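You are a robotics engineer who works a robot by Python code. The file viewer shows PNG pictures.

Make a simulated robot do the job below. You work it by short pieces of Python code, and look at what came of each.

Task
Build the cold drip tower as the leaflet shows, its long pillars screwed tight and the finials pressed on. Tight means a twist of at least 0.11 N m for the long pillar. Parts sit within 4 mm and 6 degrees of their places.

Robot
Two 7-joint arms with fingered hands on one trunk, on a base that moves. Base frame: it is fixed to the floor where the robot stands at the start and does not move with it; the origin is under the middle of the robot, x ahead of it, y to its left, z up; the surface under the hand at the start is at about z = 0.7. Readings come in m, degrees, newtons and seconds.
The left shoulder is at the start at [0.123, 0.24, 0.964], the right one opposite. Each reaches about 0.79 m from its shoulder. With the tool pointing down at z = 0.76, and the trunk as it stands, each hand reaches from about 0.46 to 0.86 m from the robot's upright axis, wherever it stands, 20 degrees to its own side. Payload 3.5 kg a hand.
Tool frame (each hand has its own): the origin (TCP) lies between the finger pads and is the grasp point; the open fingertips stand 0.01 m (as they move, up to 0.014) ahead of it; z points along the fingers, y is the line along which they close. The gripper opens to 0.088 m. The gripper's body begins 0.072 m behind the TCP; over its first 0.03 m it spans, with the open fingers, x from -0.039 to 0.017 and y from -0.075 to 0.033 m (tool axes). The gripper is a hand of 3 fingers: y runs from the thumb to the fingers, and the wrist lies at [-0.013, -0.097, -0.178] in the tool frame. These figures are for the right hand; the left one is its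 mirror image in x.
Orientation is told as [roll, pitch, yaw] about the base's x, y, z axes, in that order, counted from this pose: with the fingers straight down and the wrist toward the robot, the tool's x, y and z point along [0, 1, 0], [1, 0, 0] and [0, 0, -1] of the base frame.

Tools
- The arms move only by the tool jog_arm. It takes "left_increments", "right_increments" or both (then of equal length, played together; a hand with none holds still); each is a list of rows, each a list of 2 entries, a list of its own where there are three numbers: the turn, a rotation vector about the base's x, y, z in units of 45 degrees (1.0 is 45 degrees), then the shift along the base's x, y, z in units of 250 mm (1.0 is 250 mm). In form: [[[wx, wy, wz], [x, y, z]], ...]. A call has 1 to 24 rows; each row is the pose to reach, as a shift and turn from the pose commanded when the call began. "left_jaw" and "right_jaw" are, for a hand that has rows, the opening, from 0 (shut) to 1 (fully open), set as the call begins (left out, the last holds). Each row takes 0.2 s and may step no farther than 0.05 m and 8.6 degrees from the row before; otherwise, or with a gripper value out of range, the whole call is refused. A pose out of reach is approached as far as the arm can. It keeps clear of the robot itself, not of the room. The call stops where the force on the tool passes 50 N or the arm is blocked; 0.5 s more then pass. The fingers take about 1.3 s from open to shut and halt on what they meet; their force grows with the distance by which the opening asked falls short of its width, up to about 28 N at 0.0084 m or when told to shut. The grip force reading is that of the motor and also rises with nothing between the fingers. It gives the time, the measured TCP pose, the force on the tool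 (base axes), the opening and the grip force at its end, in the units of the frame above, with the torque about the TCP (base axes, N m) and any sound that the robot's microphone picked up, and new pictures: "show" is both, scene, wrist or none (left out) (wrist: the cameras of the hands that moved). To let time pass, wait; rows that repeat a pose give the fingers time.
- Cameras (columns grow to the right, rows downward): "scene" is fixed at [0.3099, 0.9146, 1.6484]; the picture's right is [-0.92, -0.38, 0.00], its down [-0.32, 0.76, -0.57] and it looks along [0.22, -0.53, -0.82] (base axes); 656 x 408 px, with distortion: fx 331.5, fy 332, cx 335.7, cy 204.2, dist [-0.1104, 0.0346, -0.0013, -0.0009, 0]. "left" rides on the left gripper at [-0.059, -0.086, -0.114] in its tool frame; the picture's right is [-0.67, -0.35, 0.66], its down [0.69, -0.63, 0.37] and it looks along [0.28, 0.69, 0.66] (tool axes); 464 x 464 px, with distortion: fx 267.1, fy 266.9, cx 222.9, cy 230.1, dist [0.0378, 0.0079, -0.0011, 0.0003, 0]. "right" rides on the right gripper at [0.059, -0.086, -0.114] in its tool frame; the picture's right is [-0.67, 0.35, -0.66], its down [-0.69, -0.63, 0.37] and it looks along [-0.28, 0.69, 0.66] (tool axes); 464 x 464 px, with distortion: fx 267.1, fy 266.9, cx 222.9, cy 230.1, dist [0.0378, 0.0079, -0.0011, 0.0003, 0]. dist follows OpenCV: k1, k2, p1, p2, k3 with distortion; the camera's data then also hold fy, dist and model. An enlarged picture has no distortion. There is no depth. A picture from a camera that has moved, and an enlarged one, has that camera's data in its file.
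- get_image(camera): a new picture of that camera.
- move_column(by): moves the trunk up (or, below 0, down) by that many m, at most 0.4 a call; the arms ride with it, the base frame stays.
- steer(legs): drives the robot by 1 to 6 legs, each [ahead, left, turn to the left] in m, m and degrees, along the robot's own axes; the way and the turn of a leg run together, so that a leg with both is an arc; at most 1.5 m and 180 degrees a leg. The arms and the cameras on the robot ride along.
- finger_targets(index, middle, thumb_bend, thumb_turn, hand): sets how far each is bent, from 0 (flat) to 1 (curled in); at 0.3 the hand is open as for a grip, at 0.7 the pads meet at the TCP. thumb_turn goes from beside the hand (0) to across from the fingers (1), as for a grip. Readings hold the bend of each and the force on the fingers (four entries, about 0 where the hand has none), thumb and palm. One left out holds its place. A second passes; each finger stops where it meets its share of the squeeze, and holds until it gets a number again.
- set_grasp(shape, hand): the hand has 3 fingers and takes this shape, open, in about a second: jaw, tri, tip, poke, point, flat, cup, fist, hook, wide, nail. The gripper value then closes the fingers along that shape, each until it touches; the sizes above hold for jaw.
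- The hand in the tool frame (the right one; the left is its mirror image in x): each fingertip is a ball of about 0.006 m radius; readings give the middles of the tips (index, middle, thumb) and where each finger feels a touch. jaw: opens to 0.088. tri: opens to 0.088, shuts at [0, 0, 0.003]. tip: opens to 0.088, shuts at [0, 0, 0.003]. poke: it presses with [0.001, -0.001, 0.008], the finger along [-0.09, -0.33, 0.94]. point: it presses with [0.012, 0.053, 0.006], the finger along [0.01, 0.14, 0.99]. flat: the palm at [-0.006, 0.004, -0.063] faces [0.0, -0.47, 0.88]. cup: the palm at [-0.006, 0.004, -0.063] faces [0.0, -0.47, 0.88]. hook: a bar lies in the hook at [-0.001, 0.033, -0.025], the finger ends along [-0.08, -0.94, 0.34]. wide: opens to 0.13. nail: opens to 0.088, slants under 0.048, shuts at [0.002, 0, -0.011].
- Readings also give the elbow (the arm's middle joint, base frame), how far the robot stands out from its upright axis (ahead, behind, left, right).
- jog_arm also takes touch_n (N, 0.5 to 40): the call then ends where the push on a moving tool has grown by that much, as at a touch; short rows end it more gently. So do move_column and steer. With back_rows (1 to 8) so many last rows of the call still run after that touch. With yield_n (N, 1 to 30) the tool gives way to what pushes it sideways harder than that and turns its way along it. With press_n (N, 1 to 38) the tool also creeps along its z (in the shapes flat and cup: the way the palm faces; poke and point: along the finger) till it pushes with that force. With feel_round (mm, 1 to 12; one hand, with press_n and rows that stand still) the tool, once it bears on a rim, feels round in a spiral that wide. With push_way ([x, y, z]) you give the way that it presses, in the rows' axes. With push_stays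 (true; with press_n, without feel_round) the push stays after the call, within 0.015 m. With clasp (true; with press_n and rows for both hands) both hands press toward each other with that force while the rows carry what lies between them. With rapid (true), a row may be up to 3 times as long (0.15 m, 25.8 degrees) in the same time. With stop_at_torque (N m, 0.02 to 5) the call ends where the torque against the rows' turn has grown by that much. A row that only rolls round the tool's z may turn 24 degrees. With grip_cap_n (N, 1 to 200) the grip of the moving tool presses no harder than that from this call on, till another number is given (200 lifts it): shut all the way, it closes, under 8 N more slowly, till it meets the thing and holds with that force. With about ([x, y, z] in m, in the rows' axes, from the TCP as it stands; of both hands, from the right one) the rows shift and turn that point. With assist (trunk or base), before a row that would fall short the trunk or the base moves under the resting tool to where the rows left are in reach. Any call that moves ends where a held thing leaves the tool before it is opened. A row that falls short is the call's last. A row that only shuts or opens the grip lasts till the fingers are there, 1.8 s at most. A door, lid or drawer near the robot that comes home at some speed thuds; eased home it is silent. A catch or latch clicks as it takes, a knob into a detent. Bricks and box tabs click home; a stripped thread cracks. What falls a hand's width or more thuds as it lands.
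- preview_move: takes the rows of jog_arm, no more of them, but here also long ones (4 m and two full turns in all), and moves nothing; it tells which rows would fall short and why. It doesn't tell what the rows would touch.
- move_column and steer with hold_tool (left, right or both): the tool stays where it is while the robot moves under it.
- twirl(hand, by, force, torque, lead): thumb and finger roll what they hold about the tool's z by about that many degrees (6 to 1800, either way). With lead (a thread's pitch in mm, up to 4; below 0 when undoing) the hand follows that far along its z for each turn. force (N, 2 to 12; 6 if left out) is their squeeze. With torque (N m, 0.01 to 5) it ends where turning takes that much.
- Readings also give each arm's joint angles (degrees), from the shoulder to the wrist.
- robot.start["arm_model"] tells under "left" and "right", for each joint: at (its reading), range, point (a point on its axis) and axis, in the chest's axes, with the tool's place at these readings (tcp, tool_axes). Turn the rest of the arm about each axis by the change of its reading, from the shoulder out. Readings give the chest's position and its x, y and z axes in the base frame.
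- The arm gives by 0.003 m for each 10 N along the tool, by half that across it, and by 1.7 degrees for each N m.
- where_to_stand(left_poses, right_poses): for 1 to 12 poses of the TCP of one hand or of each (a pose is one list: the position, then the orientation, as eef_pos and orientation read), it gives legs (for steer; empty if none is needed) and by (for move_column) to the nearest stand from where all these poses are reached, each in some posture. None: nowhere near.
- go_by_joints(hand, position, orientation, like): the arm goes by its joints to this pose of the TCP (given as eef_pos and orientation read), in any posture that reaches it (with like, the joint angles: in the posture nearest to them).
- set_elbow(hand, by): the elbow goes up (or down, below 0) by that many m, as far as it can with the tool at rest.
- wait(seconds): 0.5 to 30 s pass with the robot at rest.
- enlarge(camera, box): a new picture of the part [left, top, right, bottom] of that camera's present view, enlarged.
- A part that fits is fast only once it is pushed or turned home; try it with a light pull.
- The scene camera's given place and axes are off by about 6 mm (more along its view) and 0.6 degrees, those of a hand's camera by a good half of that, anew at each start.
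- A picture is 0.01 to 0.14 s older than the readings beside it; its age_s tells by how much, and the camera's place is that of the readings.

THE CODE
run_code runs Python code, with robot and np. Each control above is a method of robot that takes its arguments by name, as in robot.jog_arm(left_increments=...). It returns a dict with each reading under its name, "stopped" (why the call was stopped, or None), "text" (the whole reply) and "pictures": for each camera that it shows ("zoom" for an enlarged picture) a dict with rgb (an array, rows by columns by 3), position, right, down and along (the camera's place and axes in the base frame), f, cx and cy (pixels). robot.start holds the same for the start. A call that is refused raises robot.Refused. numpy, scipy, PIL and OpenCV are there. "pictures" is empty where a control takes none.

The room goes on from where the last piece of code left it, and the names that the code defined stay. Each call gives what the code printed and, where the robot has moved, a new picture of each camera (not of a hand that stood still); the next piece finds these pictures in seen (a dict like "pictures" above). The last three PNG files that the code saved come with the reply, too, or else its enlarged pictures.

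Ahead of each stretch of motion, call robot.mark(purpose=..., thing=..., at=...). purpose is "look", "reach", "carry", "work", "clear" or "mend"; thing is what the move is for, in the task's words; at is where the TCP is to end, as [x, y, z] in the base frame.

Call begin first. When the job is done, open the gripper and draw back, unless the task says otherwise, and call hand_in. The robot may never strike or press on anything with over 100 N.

Request:
begin()

```text
The code runs in /workdir/runs/start0.
time: 0.0
left_eef_pos: [0.4326, 0.3282, 0.9968]
left_orientation: [0.1, 0.1, 0.0]
left_wrist_force: [-1.1, 0.0, 0.3]
left_moment: [0.01, -0.01, 0.0]
left_opening: 0.0877
left_gripper_force: 0.0
left_shape: jaw
left_bend: [0.3, 0.3, 0.3, 0.97]
left_finger forces: [0.1, 0.2, 0.0, 0.1, 0.1, 0.0]
left_fingertips: [[-0.0043, 0.0495, 0.0018], [0.009, 0.0497, 0.003], [-0.0005, -0.05, 0.0011]]
left_joint angles: [15.2, 100.2, 51.5, 127.0, 135.4, -114.5, 85.3]
left_elbow: [0.1724, 0.5332, 1.0322]
right_eef_pos: [0.5447, -0.1622, 0.992]
right_orientation: [0.0, 0.2, -0.1]
right_wrist_force: [-0.3, 0.0, -0.5]
right_moment: [0.0, 0.01, 0.03]
right_opening: 0.0876
right_gripper_force: 0.0
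right_shape: jaw
right_bend: [0.3, 0.3, 0.3, 0.97]
right_finger forces: [0.0, 0.0, 0.0, 0.0, 0.0, 0.1]
right_fingertips: [[0.0052, 0.0489, 0.0026], [-0.0097, 0.05, 0.0037], [-0.0004, -0.0502, 0.0013]]
right_joint angles: [133.0, 78.0, -77.4, 117.1, -124.9, 101.8, -141.6]
right_elbow: [0.3248, -0.434, 1.1242]
trunk travel left (down, up): [-0.075, 0.38]
robot x, y, heading: [-0.002, 0.0023, -0.0]
stands out: [0.609, 0.244, 0.599, 0.496]
chest position: [0.0848, -0.0002, 0.9785]
chest axes: [[0.9283, -0.0002, -0.3719], [0.0, 1.0, -0.0006], [0.3719, 0.0006, 0.9283]]
at 0 s; pictures: scene, right, left
```

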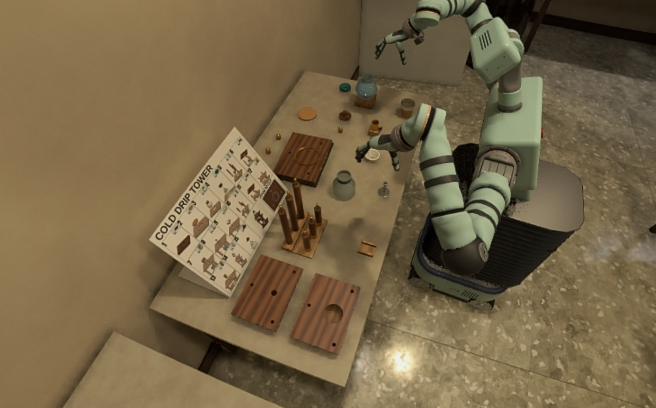

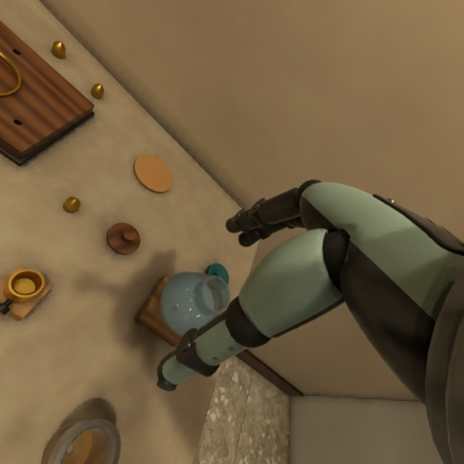

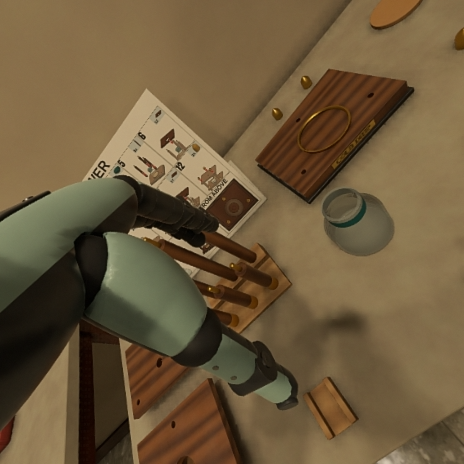

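```python
from PIL import Image
import cv2, json
print(robot.start.keys())
print({k:(v if k!='rgb' else v.shape) for k,v in robot.start['pictures']['scene'].items()})
r=robot.enlarge(camera='scene',box=[145,120,300,300])
z=r['pictures']['zoom']; print({k:(v if k!='rgb' else v.shape) for k,v in z.items()})
Image.fromarray(z['rgb']).save('a.png')
print(json.dumps(robot.start['arm_model']))
```

```text
dict_keys(['stopped', 'text', 'time', 'left_eef_pos', 'left_orientation', 'left_wrist_force', 'left_moment', 'left_opening', 'left_gripper_force', 'left_shape', 'left_bend', 'left_finger forces', 'left_fingertips', 'left_joint angles', 'left_elbow', 'right_eef_pos', 'right_orientation', 'right_wrist_force', 'right_moment', 'right_opening', 'right_gripper_force', 'right_shape', 'right_bend', 'right_finger forces', 'right_fingertips', 'right_joint angles', 'right_elbow', 'trunk travel left (down, up)', 'robot x, y, heading', 'stands out', 'chest position', 'chest axes', 'pictures', 'arm_model'])
{'position': array([0.3099, 0.9146, 1.6484]), 'right': array([-0.923 , -0.3847,  0.    ]), 'down': array([-0.3164,  0.7592, -0.5688]), 'along': array([ 0.2188, -0.525 , -0.8225]), 'f': 331.5, 'cx': 335.7, 'cy': 204.2, 'fy': 332.0, 'dist': array([-0.1104,  0.0346, -0.0013, -0.0009,  0.    ]), 'model': 'radial', 'age_s': 0.034, 'rgb': (408, 656, 3)}
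{'position': array([0.3099, 0.9146, 1.6484]), 'right': array([-0.923 , -0.3847,  0.    ]), 'down': array([-0.3164,  0.7592, -0.5688]), 'along': array([ 0.2188, -0.525 , -0.8225]), 'f': 728.4, 'cx': 585.8, 'cy': 191.6, 'age_s': 0.034, 'rgb': (412, 656, 3)}
{"left": {"at": [15.19, 100.24, 51.47, 127.02, 135.38, -114.54, 85.32], "range": [[-66.0, 170.0], [-23.0, 147.0], [-147.0, 147.0], [2.0, 144.0], [-164.0, 164.0], [-164.0, 164.0], [-172.0, 172.0]], "point": [[0.0356, 0.1724, 0.0002], [0.0408, 0.2396, 0.0009], [0.0436, 0.3284, 0.0174], [0.0614, 0.5304, 0.0819], [0.0961, 0.4826, 0.1575], [0.1536, 0.3397, 0.2761], [0.2007, 0.3398, 0.2477]], "axis": [[0.0014, -0.9552, -0.2961], [0.964, -0.0774, 0.2543], [-0.0307, -0.9827, -0.1824], [0.9186, 0.0441, -0.3926], [-0.296, 0.7351, -0.6099], [-0.8734, -0.071, -0.4818], [-0.8569, -0.0007, 0.5155]], "slides": [false, false, false, false, false, false, false], "tcp": [0.31, 0.3272, 0.1474], "tool_axes": [[-0.0006, 1.0, 0.0003], [0.9274, 0.0004, 0.3742], [0.3742, 0.0005, -0.9274]]}, "right": {"at": [132.99, 78.0, -77.43, 117.13, -124.9, 101.84, -141.62], "range": [[-66.0, 170.0], [-23.0, 147.0], [-147.0, 147.0], [2.0, 144.0], [-164.0, 164.0], [-164.0, 164.0], [-172.0, 172.0]], "point": [[0.0357, -0.1736, 0.0], [0.0501, -0.2311, 0.032], [0.0821, -0.2976, 0.0841], [0.1705, -0.4333, 0.2221], [0.2095, -0.3578, 0.2667], [0.2598, -0.1761, 0.3139], [0.307, -0.1761, 0.2856]], "axis": [[-0.001, -0.9555, 0.295], [0.6848, -0.2156, -0.6961], [0.3545, -0.736, 0.5768], [-0.807, 0.0708, 0.5864], [0.2587, 0.9348, 0.2432], [0.1521, 0.6796, -0.7176], [0.857, 0.0, -0.5154]], "slides": [false, false, false, false, false, false, false], "tcp": [0.4162, -0.1634, 0.1853], "tool_axes": [[0.0008, 1.0, 0.0013], [0.9273, -0.0013, 0.3742], [0.3742, 0.0009, -0.9273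]]}}
at 0 s; pictures: a.png
```

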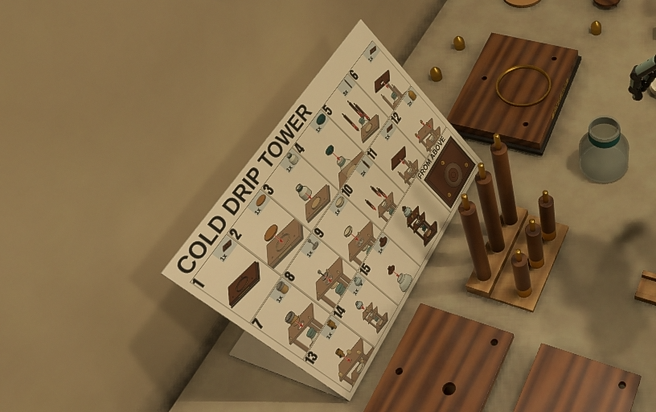

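```python
def cam_ray(c,u,v):
    u=np.atleast_1d(np.array(u,float));v=np.atleast_1d(np.array(v,float))
    if 'dist' in c and c.get('dist') is not None:
        K=np.array([[c['f'],0,c['cx']],[0,c.get('fy',c['f']),c['cy']],[0,0,1]])
        p=cv2.undistortPointsIter(np.stack([u,v],1).reshape(-1,1,2),K,np.array(c['dist'],float),None,None,(3,100,1e-9)).reshape(-1,2)
        x,y=p[:,0],p[:,1]
    else:
        x=(u-c['cx'])/c['f'];y=(v-c['cy'])/c['f']
    d=x[:,None]*np.array(c['right'])+y[:,None]*np.array(c['down'])+np.array(c['along'])
    return d
def on_z(c,u,v,z):
    d=cam_ray(c,u,v);p=np.array(c['position'])
    t=(z-p[2])/d[:,2]
    o=p+d*t[:,None]
    return o[0] if len(o)==1 else o
def proj(c,P):
    P=np.atleast_2d(np.array(P,float))-np.array(c['position'])
    X=P@np.array(c['right']);Y=P@np.array(c['down']);Z=P@np.array(c['along'])
    x=X/Z;y=Y/Z
    if 'dist' in c and c.get('dist') is not None:
        k1,k2,p1,p2,k3=c['dist'];r2=x*x+y*y
        g=1+k1*r2+k2*r2*r2+k3*r2**3
        xd=x*g+2*p1*x*y+p2*(r2+2*x*x);yd=y*g+p1*(r2+2*y*y)+2*p2*x*y
        x,y=xd,yd
    return np.stack([c['f']*x+c['cx'],c.get('fy',c['f'])*y+c['cy']],1)
def tri(obs):
    A=np.zeros((3,3));b=np.zeros(3);rays=[]
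    for c,u,v in obs:
        d=cam_ray(c,u,v)[0];d/=np.linalg.norm(d);p=np.array(c['position'])
        M=np.eye(3)-np.outer(d,d);A+=M;b+=M@p;rays.append((M,p))
    X=np.linalg.solve(A,b)
    return X,[float(np.linalg.norm(M@(X-p))) for M,p in rays]
def zoom(cam,box,name=None):
    z=robot.enlarge(camera=cam,box=[int(b) for b in box])['pictures']['zoom']
    if name: Image.fromarray(z['rgb']).save(name)
    return z
S0=robot.start['pictures']['scene'];L0=robot.start['pictures']['left'];R0=robot.start['pictures']['right']
z0=z
tiles=[]
for x0 in [140,195]:
    for y0 in [120,160,200,240]:
        tiles.append(zoom('scene',[x0,y0,x0+104,y0+64]))
print([t['f'] for t in tiles], tiles[0]['rgb'].shape)
# leaflet corners in z0
cs=[(162,273),(361,19),(484,163),(350,400)]
dirs=[cam_ray(z0,*c)[0] for c in cs]
# homography from leaflet px to normalized cam coords
nc=np.array([[(u-z0['cx'])/z0['f'],(v-z0['cy'])/z0['f']] for u,v in cs],np.float32)
W,H=1800,1200
Hm=cv2.getPerspectiveTransform(np.array([[0,0],[W,0],[W,H],[0,H]],np.float32),nc)
gx,gy=np.meshgrid(np.arange(W),np.arange(H))
q=np.stack([gx,gy,np.ones_like(gx)],-1)@Hm.T
qx=q[...,0]/q[...,2];qy=q[...,1]/q[...,2]
acc=np.zeros((H,W,3));wt=np.zeros((H,W))
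for t in tiles:
    mx=(qx*t['f']+t['cx']).astype(np.float32);my=(qy*t['f']+t['cy']).astype(np.float32)
    im=cv2.remap(t['rgb'],mx,my,cv2.INTER_CUBIC).astype(float)
    h,w=t['rgb'].shape[:2]
    m=((mx>1)&(mx<w-2)&(my>1)&(my<h-2)).astype(float)
    acc+=im*m[...,None];wt+=m
leaf=(acc/np.maximum(wt,1e-6)[...,None]*1.25).clip(0,255).astype(np.uint8)
Image.fromarray(leaf).save('leaf.png')
```

```text
[1952.2, 1966.6, 1958.5, 1937.9, 2024.7, 2036.7, 2029.8, 2014.5] (412, 656, 3)
at 0 s; pictures: leaf.png
```

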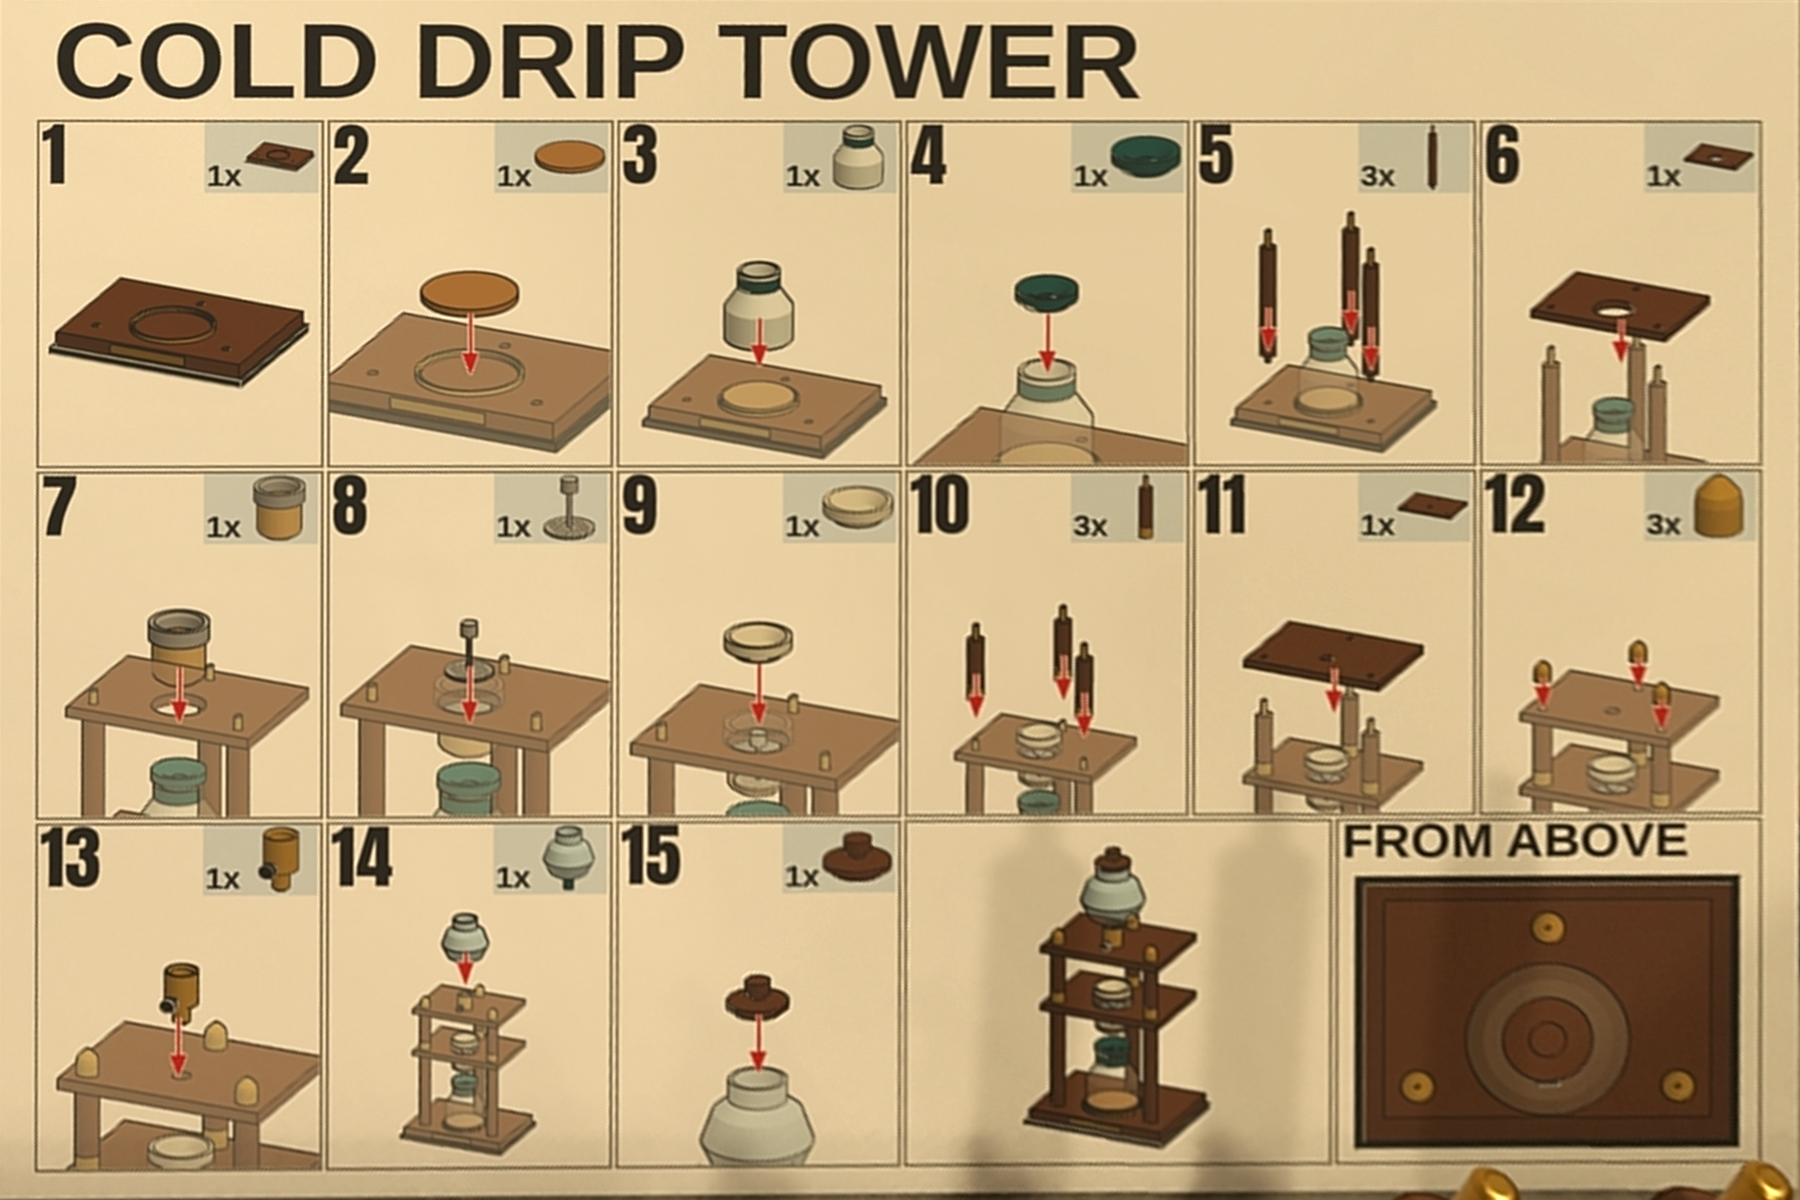

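```python
Za=zoom('scene',[320,65,429,133],'a.png')
Zb=zoom('scene',[255,120,364,195],'b.png')
Zc=zoom('scene',[320,135,429,205],'c.png')
```

```text
at 0 s; pictures: a.png, b.png, c.png
```

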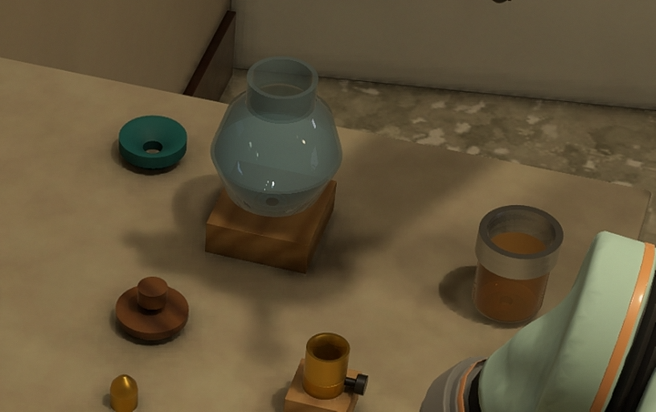

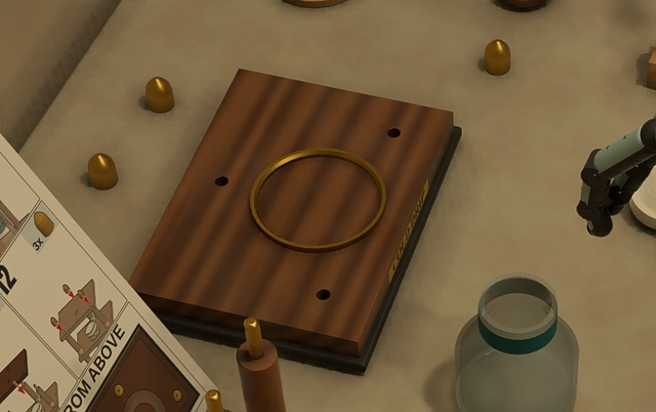

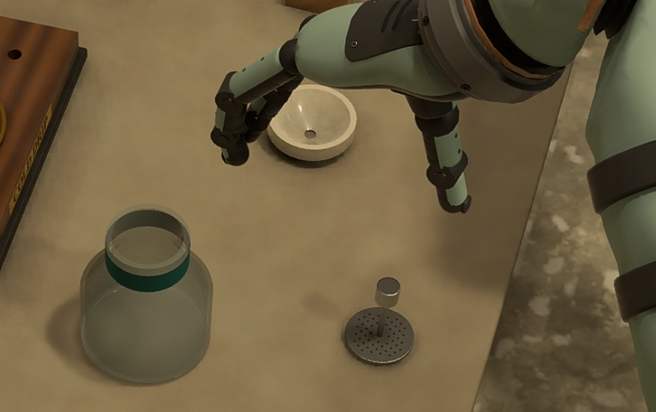

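```python
Zd=zoom('scene',[255,175,385,260],'a.png')
Ze=zoom('scene',[220,250,375,360],'b.png')
Zf=zoom('scene',[330,215,439,283],'c.png')
```

```text
at 0 s; pictures: a.png, b.png, c.png
```

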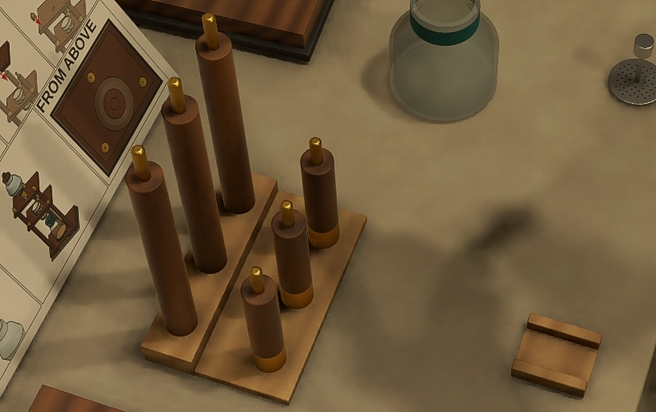

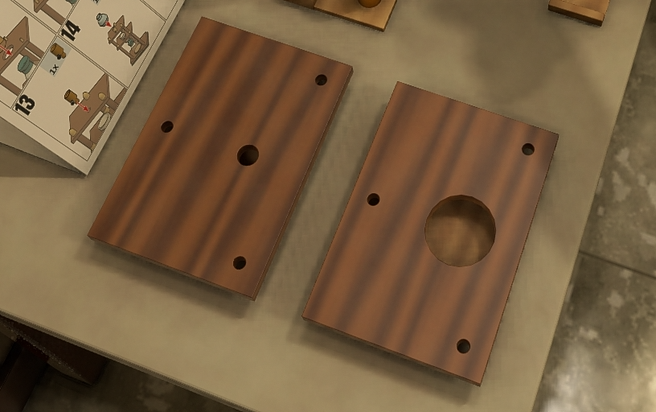

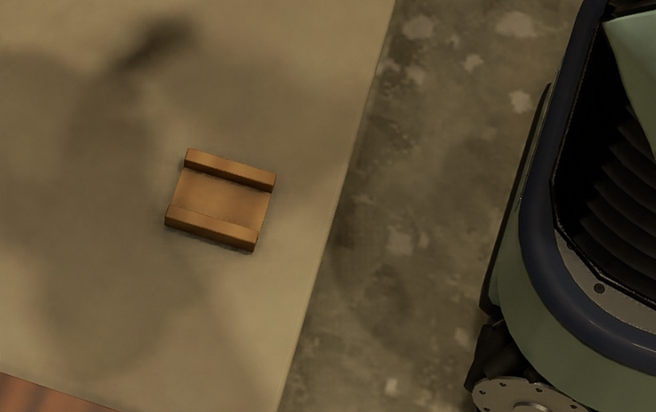

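```python
La=zoom('left',[245,55,425,235],'a.png')
Lb=zoom('left',[130,210,310,390],'b.png')
Lc=zoom('left',[100,300,264,464],'c.png')
print(La['rgb'].shape, L0['position'],R0['position'])
```

```text
(464, 464, 3) [0.3469 0.2714 1.1105] [ 0.4602 -0.1036  1.1057]
at 0 s; pictures: a.png, b.png, c.png
```

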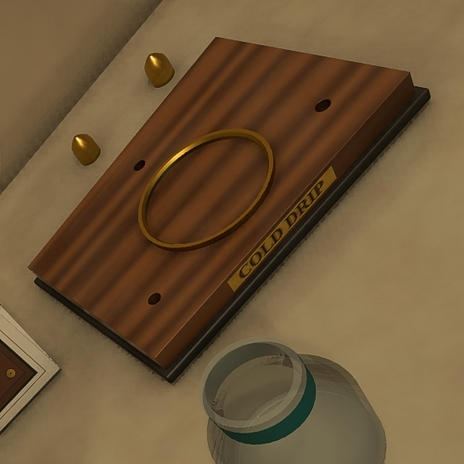

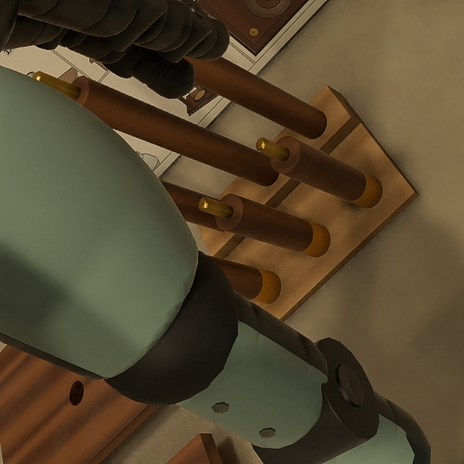

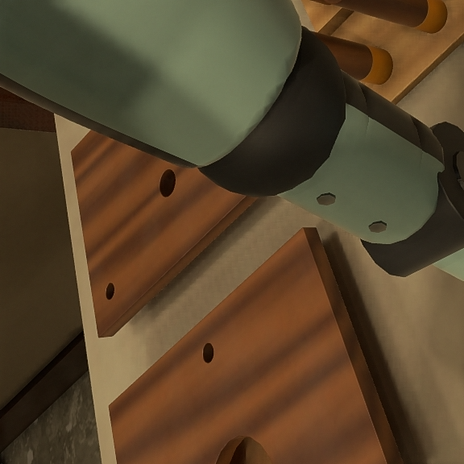

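```python
Ra=zoom('right',[0,20,180,200],'a.png')
Rb=zoom('right',[90,200,250,360],'b.png')
Rc=zoom('right',[0,180,150,330],'c.png')
```

```text
at 0 s; pictures: a.png, b.png, c.png
```

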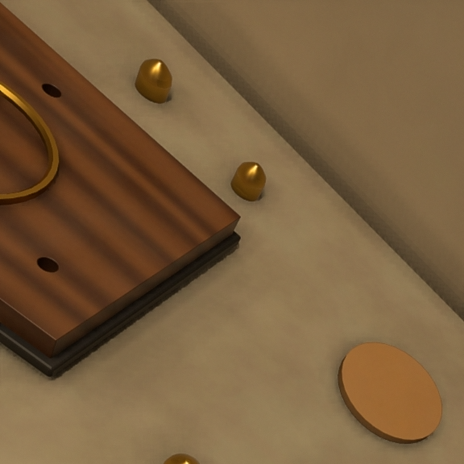

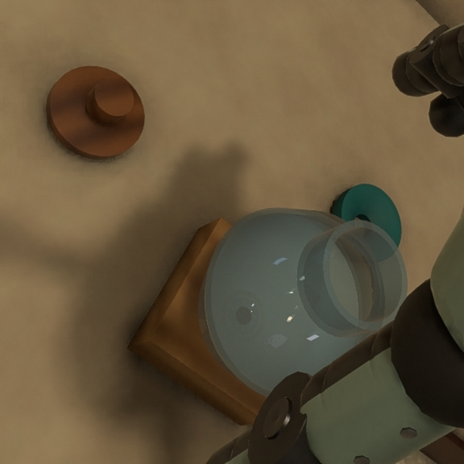

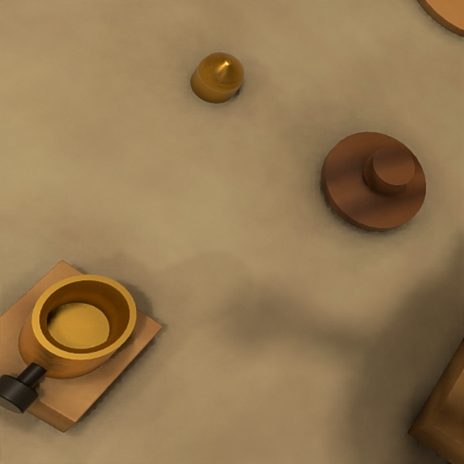

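```python
np.set_printoptions(precision=4,suppress=True,linewidth=150)
F={
'c_fr':[(Zb,239,69),(La,217,37),(Ra,240,217)],
'c_nr':[(Zb,453,112),(La,411,72),(Ra,56,341)],
'c_nl':[(Zb,358,344),(La,155,360)],
'c_fl':[(Zb,131,287),(La,28,268)],
'h_b':[(Zb,222,181),(La,139,165),(Ra,51,90)],
'h_r':[(Zb,394,132),(La,323,105),(Ra,48,264)],
'h_l':[(Zb,323,294),(La,154,298)],
'fin1':[(Zb,158,79),(La,155,55),(Ra,254,163)],
'fin2':[(Zb,99,155),(La,80,135),(Ra,157,61)],
'sp1':[(Zd,316,141),(Lb,261,144)],
'sp2':[(Zd,286,203),(Lb,203,204)],
'lp2':[(Zd,175,81),(Lb,37,77)],
'rack':[(Zd,366,215),(Lb,417,193)],
'lidtop':[(Za,152,288),(Rb,114,99)],
'globetop':[(Za,282,77),(Rb,366,276)],
'valvetop':[(Za,327,347),(Rc,84,316)],
'carafetop':[(Zc,148,236),(La,254,387)],
'sh_top_c':[(Ze,248,155),(Lc,168,183)],
'sh_top_h':[(Ze,239,262),(Lc,110,291)],
'sh_mid_b':[(Ze,374,200),(Lc,208,353)],
'sh_mid_c':[(Ze,398,82),(Lc,303,228)],
}
for k,o in F.items():
    X,e=tri(o);print(k,X,np.array(e)*1000)
    if len(o)==3: print('   L+R',tri(o[1:]))
```

```text
c_fr [0.8529 0.0625 0.7223] [2.4278 4.6675 2.7069]
   L+R (array([0.8542, 0.062 , 0.7227]), [0.0036051750896781433, 0.003605175089678419])
c_nr [0.6883 0.0439 0.7226] [1.4201 2.2714 1.088 ]
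   L+R (array([0.6882, 0.0435, 0.7237]), [0.001594447400034083, 0.0015944474000340622])
c_nl [0.6598 0.2696 0.7291] [1.2801 1.2801]
c_fl [0.8165 0.2878 0.7364] [2.2166 2.2166]
h_b [0.8129 0.1701 0.7237] [2.9676 5.4749 3.2014]
   L+R (array([0.8169, 0.1705, 0.722 ]), [0.004041947611810826, 0.004041947611811022])
h_r [0.7196 0.08   0.7238] [1.7989 2.9116 1.4295]
   L+R (array([0.7206, 0.0797, 0.7239]), [0.002096815541296571, 0.002096815541296709])
h_l [0.6987 0.2408 0.7308] [1.7258 1.7258]
fin1 [0.9046 0.0918 0.7193] [2.3633 4.1422 2.21  ]
   L+R (array([0.9041, 0.0911, 0.721 ]), [0.003068015790221395, 0.003068015790221347])
fin2 [0.9069 0.1764 0.7191] [2.3595 5.3644 3.4298]
   L+R (array([0.9069, 0.1757, 0.7204]), [0.004331573949385441, 0.00433157394938552])
sp1 [0.5807 0.41   0.8248] [0.4799 0.4799]
sp2 [0.5776 0.4602 0.8263] [0.0306 0.0306]
lp2 [0.6394 0.4639 0.926 ] [1.8559 1.8559]
rack [0.5595 0.3832 0.7085] [1.0402 1.0402]
lidtop [ 0.7021 -0.1311  0.7215] [0.4076 0.4076]
globetop [ 0.6576 -0.2653  0.8225] [0.5268 0.5268]
valvetop [ 0.5547 -0.0851  0.753 ] [0.9146 0.9146]
carafetop [0.5572 0.2452 0.7885] [1.3678 1.3678]
sh_top_c [0.5939 0.6853 0.7453] [0.2572 0.2572]
sh_top_h [0.5595 0.7604 0.7471] [0.252 0.252]
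sh_mid_b [0.4868 0.6794 0.7453] [0.4489 0.4489]
sh_mid_c [0.5105 0.5839 0.7429] [0.3596 0.3596]
at 0 s; pictures: none, as the robot has not moved
```

```python
from scipy.spatial.transform import Rotation as Rot
from PIL import ImageDraw
R0T=np.array([[0,1,0],[1,0,0],[0,0,-1]],float).T  # columns = tool axes
def ori2R(o): return Rot.from_euler('xyz',o,degrees=True).as_matrix()@R0T
def R2ori(R): return Rot.from_matrix(R@R0T.T).as_euler('xyz',degrees=True)
st=robot.start
def tips_world(st,h):
    R=ori2R(st[h+'_orientation']);p=np.array(st[h+'_eef_pos'])
    return p+np.array(st[h+'_fingertips'])@R.T
def show(z,name,pts=None,circ=None,scale=2,gain=1.3,grid=False,lines=None):
    im=Image.fromarray((z['rgb'].astype(float)*gain).clip(0,255).astype(np.uint8)).resize((z['rgb'].shape[1]*scale,z['rgb'].shape[0]*scale),Image.BICUBIC)
    d=ImageDraw.Draw(im)
    f=lambda uv:((uv[0]+.5)*scale-.5,(uv[1]+.5)*scale-.5)
    if pts is not None:
        for uv in proj(z,pts):
            u,v=f(uv);d.line([u-4,v,u+4,v],fill=(255,0,0));d.line([u,v-4,u,v+4],fill=(255,0,0))
    for c,r in (circ or []):
        a=np.linspace(0,2*np.pi,49)
        P=np.array(c)+r*np.stack([np.cos(a),np.sin(a),0*a],1)
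        for uv in proj(z,P):
            u,v=f(uv);d.ellipse([u-.8,v-.8,u+.8,v+.8],fill=(0,255,0))
    for L in (lines or []):
        d.line([f(uv) for uv in proj(z,L)],fill=(0,255,255))
    if name: im.save(name)
    return im
Zg=zoom('scene',[345,125,420,175]); show(Zg,'a.png',tips_world(st,'left'))
Zh=zoom('scene',[355,20,430,70]); show(Zh,'b.png',tips_world(st,'right'))
Zi=zoom('scene',[330,130,600,330]); show(Zi,'c.png')
print(Zg['f'],Zh['f'])
print(on_z(S0,[345,420,304,151],[386,128,71,308],0.70))
```

```text
2681.2 2482.1
[[ 0.3201  0.827   0.7   ]
 [ 0.3847 -0.1851  0.7   ]
 [ 1.0127 -0.3661  0.7   ]
 [ 0.9229  0.8646  0.7   ]]
at 0 s; pictures: a.png, b.png, c.png
```

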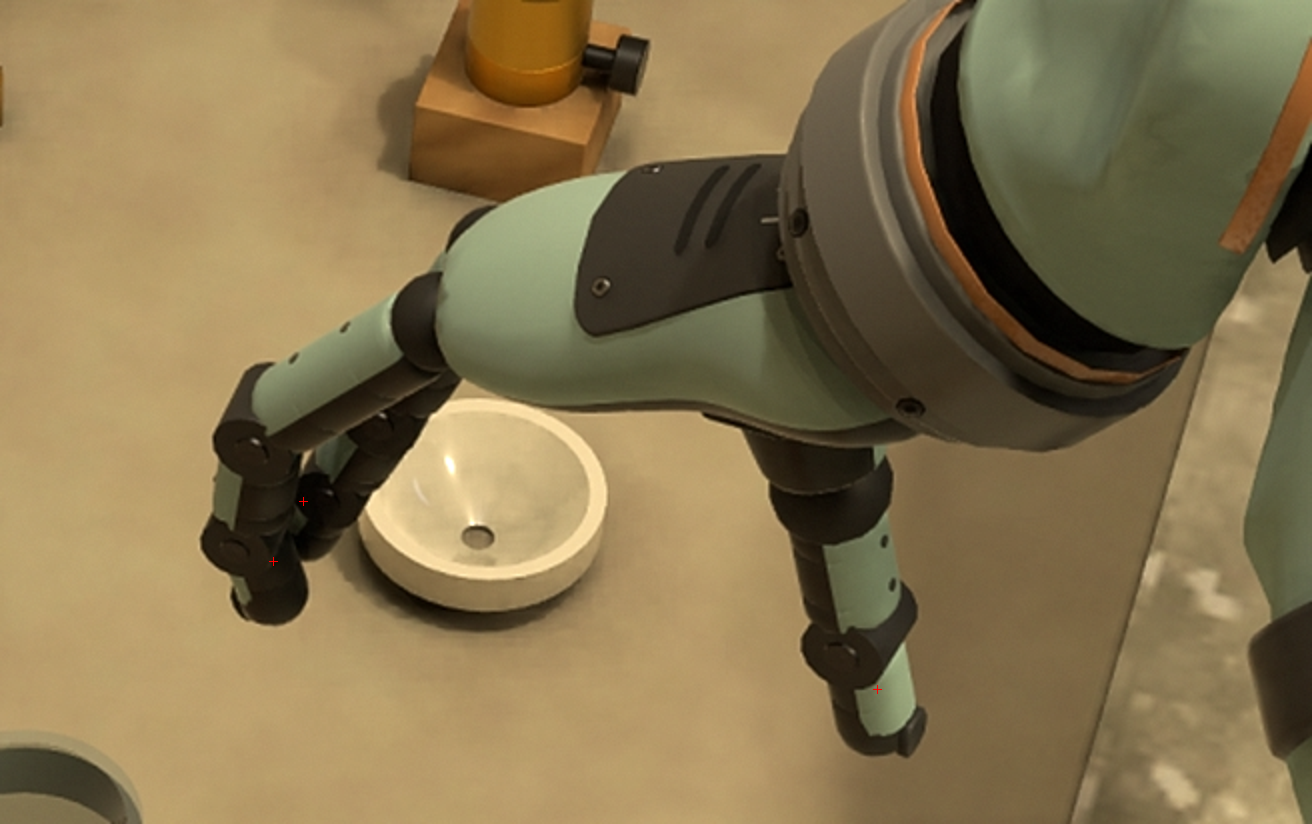

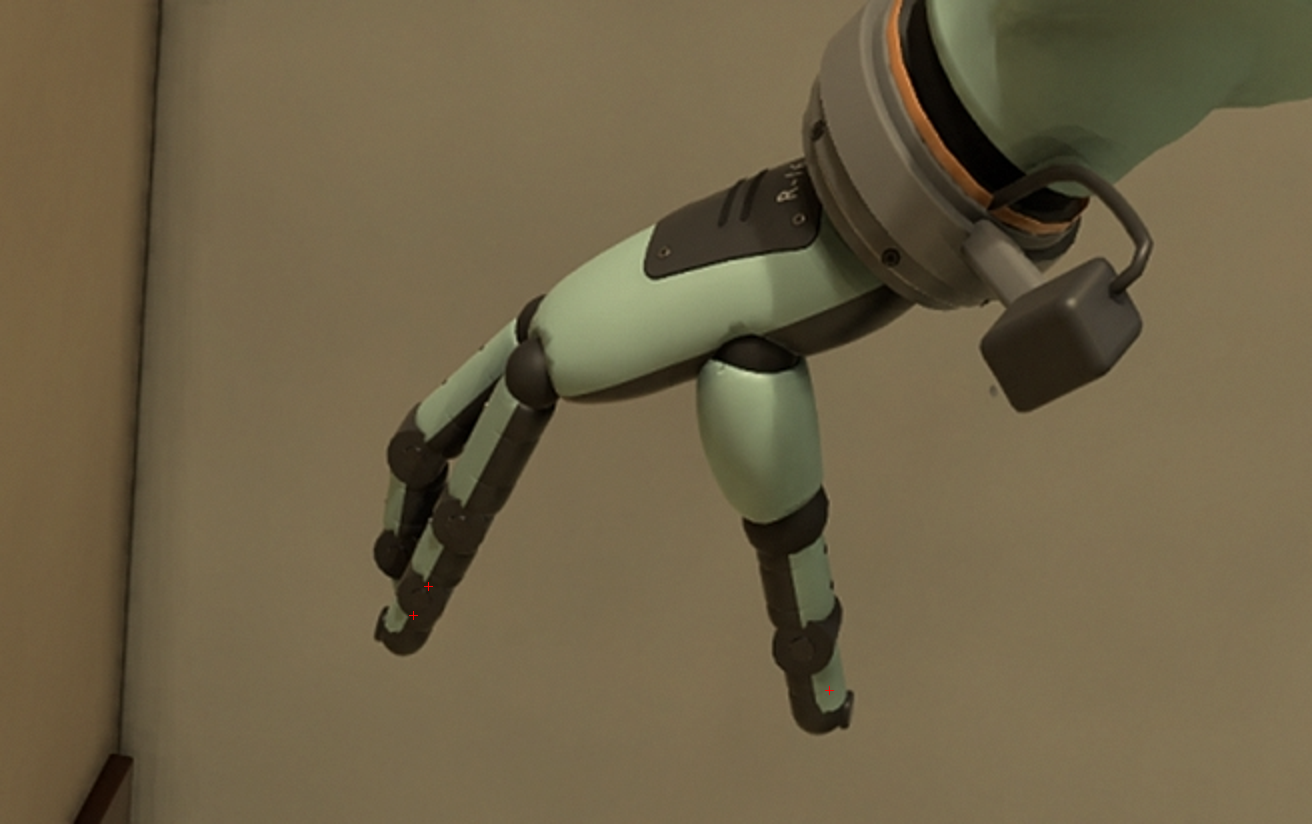

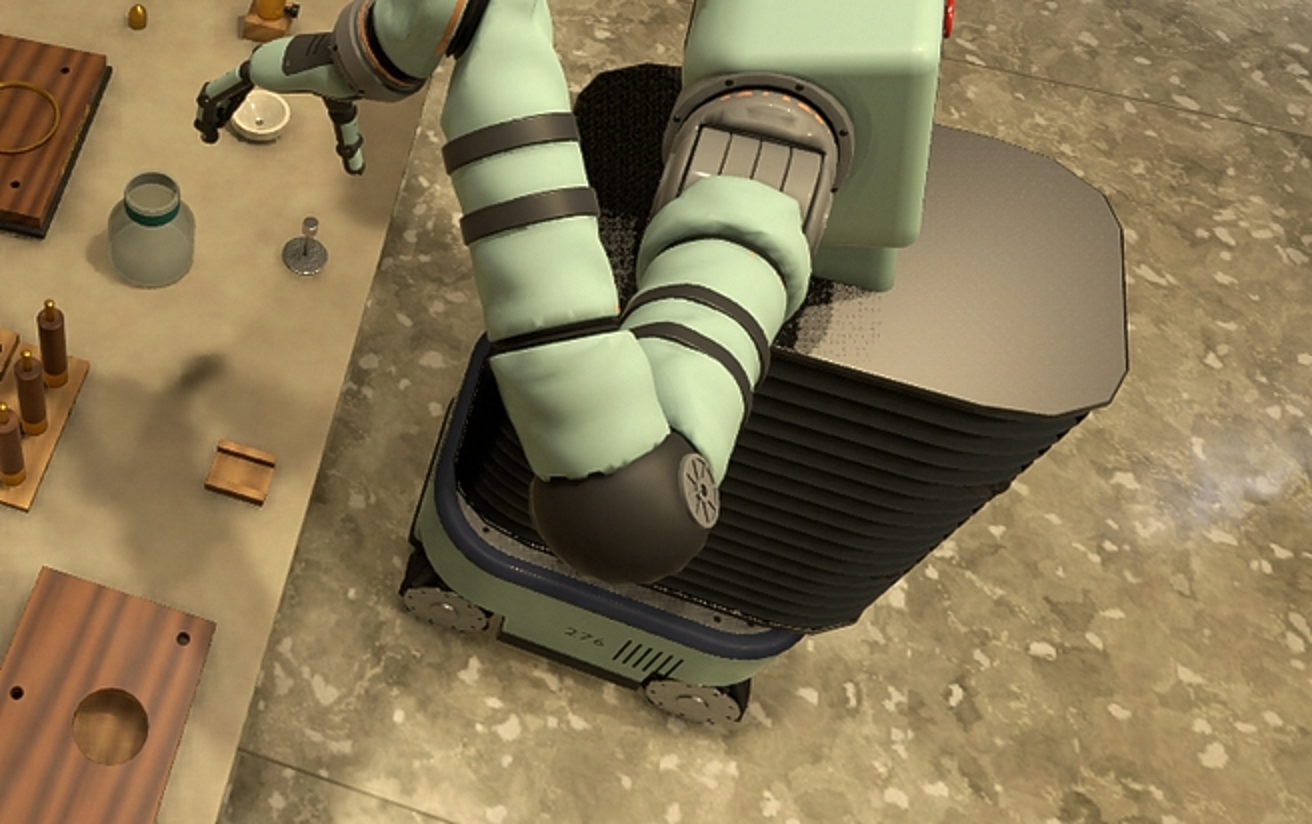

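```python
Lt1=zoom('left',[160,190,240,270]);Lt2=zoom('left',[240,345,320,425])
Rt1=zoom('right',[210,190,290,270]);Rt2=zoom('right',[135,330,215,410])
ims=[show(Lt1,None,tips_world(st,'left'),scale=1,gain=2.5),show(Lt2,None,tips_world(st,'left'),scale=1,gain=2),show(Rt1,None,tips_world(st,'right'),scale=1,gain=2),show(Rt2,None,tips_world(st,'right'),scale=1,gain=2)]
def mosaic(ims,name,cols=2):
    w=max(i.size[0] for i in ims);h=max(i.size[1] for i in ims)
    M=Image.new('RGB',(w*cols,h*((len(ims)+cols-1)//cols)))
    for k,i in enumerate(ims): M.paste(i,((k%cols)*w,(k//cols)*h))
    M.save(name)
mosaic(ims,'a.png')
for z_,h in [(Lt1,'left'),(Lt2,'left'),(Rt1,'right'),(Rt2,'right')]: print(proj(z_,tips_world(st,h)),z_['f'])
```

```text
[[ 307.0337  172.8064]
 [ 241.504   251.1565]
 [ 694.483  1000.098 ]] 1548.9
[[-155.7568 -721.9092]
 [-221.9635 -642.7498]
 [ 235.6948  113.9282]] 1564.9
[[ 126.4961  189.2373]
 [ 203.281   271.2522]
 [-240.272  1036.0808]] 1548.9
[[ 561.3158 -619.6166]
 [ 638.7304 -536.9293]
 [ 191.5405  234.1704]] 1561.6
at 0 s; pictures: a.png
```

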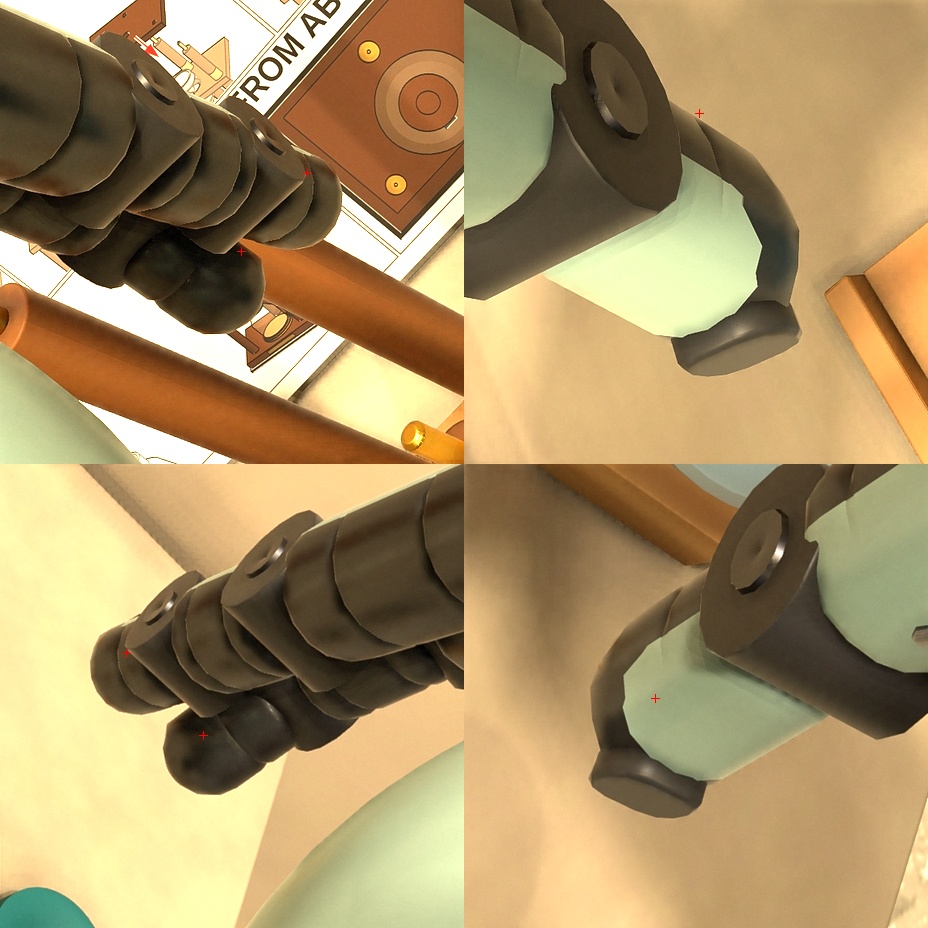

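```python
from scipy.optimize import least_squares
CAL={'scene':np.zeros(6),'left':np.zeros(6),'right':np.zeros(6)}
def corr(c,cam,x=None):
    x=CAL[cam] if x is None else x
    R=np.stack([c['right'],c['down'],c['along']],1).astype(float)
    U,_,Vt=np.linalg.svd(R);R=U@Vt
    R2=R@Rot.from_rotvec(x[3:]).as_matrix()
    d=dict(c);d['position']=np.array(c['position'])+R@x[:3]
    d['right'],d['down'],d['along']=R2[:,0],R2[:,1],R2[:,2]
    return d
def zat(cam,P,half=0.03,ref=None):
    """enlarge around 3D point P; returns nominal pic"""
    ref=ref or robot.get_image(camera=cam)['pictures'][cam]
    c=corr(ref,cam);uv=proj(c,P)[0];dist=(np.array(P)-c['position'])@c['along']
    h,w=ref['rgb'].shape[:2]
    hp=max(half*ref['f']/dist,h/12)
    hw=hp*w/h
    u=np.clip(uv[0],hw,w-hw);v=np.clip(uv[1],hp,h-hp)
    z=zoom(cam,[round(u-hw),round(v-hp),round(u+hw),round(v+hp)]);z['cam']=cam
    return z
def crop(z,P,cam,w=60,scale=4,gain=1.6,label=None,uv=None):
    c=corr(z,cam)
    if uv is None: uv=proj(c,P)[0]
    u0=int(round(uv[0]))-w//2;v0=int(round(uv[1]))-w//2
    im=Image.fromarray((z['rgb'].astype(float)*gain).clip(0,255).astype(np.uint8)).crop((u0,v0,u0+w,v0+w)).resize((w*scale,w*scale),Image.BICUBIC)
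    d=ImageDraw.Draw(im)
    for k in range((u0//10+1)*10,u0+w,10):
        x=(k-u0+.5)*scale;d.line([x,0,x,5],fill=(255,255,255));d.text((x-8,6),str(k),fill=(255,255,255))
    for k in range((v0//10+1)*10,v0+w,10):
        y=(k-v0+.5)*scale;d.line([0,y,5,y],fill=(255,255,255));d.text((6,y-5),str(k),fill=(255,255,255))
    if label: d.text((w*scale-70,w*scale-14),label,fill=(0,255,255))
    return im
def blob(z,u,v,r=14,frac=0.5):
    g=z['rgb'].astype(float)[...,0]
    u0,v0=int(u)-r,int(v)-r
    p=g[max(v0,0):v0+2*r+1,max(u0,0):u0+2*r+1];u0=max(u0,0);v0=max(v0,0)
    bg=np.median(np.r_[p[0],p[-1],p[:,0],p[:,-1]]);lo=np.percentile(p,3)
    m=(p<lo+(bg-lo)*frac).astype(np.uint8)
    n,lab,stt,cen=cv2.connectedComponentsWithStats(m)
    k=1+np.argmin([np.hypot(cen[i][0]+u0-u,cen[i][1]+v0-v)-0.3*np.sqrt(stt[i,4]) for i in range(1,n)])
    return cen[k][0]+u0,cen[k][1]+v0,stt[k,4]
for nm,z_,uv in [('Zb',Zb,(222,181)),('Zb',Zb,(394,132)),('Zb',Zb,(323,294)),('La',La,(139,165)),('La',La,(323,105)),('La',La,(154,298)),('Ra',Ra,(51,90)),('Ra',Ra,(48,264))]:
    print(nm,blob(z_,*uv))
show(Zb,'a.png');show(La,'b.png');show(Ra,'c.png')
```

```text
Zb (np.float64(221.05154639175257), np.float64(180.90721649484536), np.int32(97))
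Zb (np.float64(393.5), np.float64(132.5), np.int32(90))
Zb (np.float64(323.14018691588785), np.float64(294.31775700934577), np.int32(107))
La (np.float64(139.1012658227848), np.float64(165.13924050632912), np.int32(79))
La (np.float64(322.45255474452557), np.float64(105.08029197080292), np.int32(137))
La (np.float64(154.06194690265488), np.float64(298.60176991150445), np.int32(113))
Ra (np.float64(51.025), np.float64(90.0625), np.int32(160))
Ra (np.float64(47.19383259911894), np.float64(264.1806167400881), np.int32(227))
at 0 s; pictures: a.png, b.png, c.png
```

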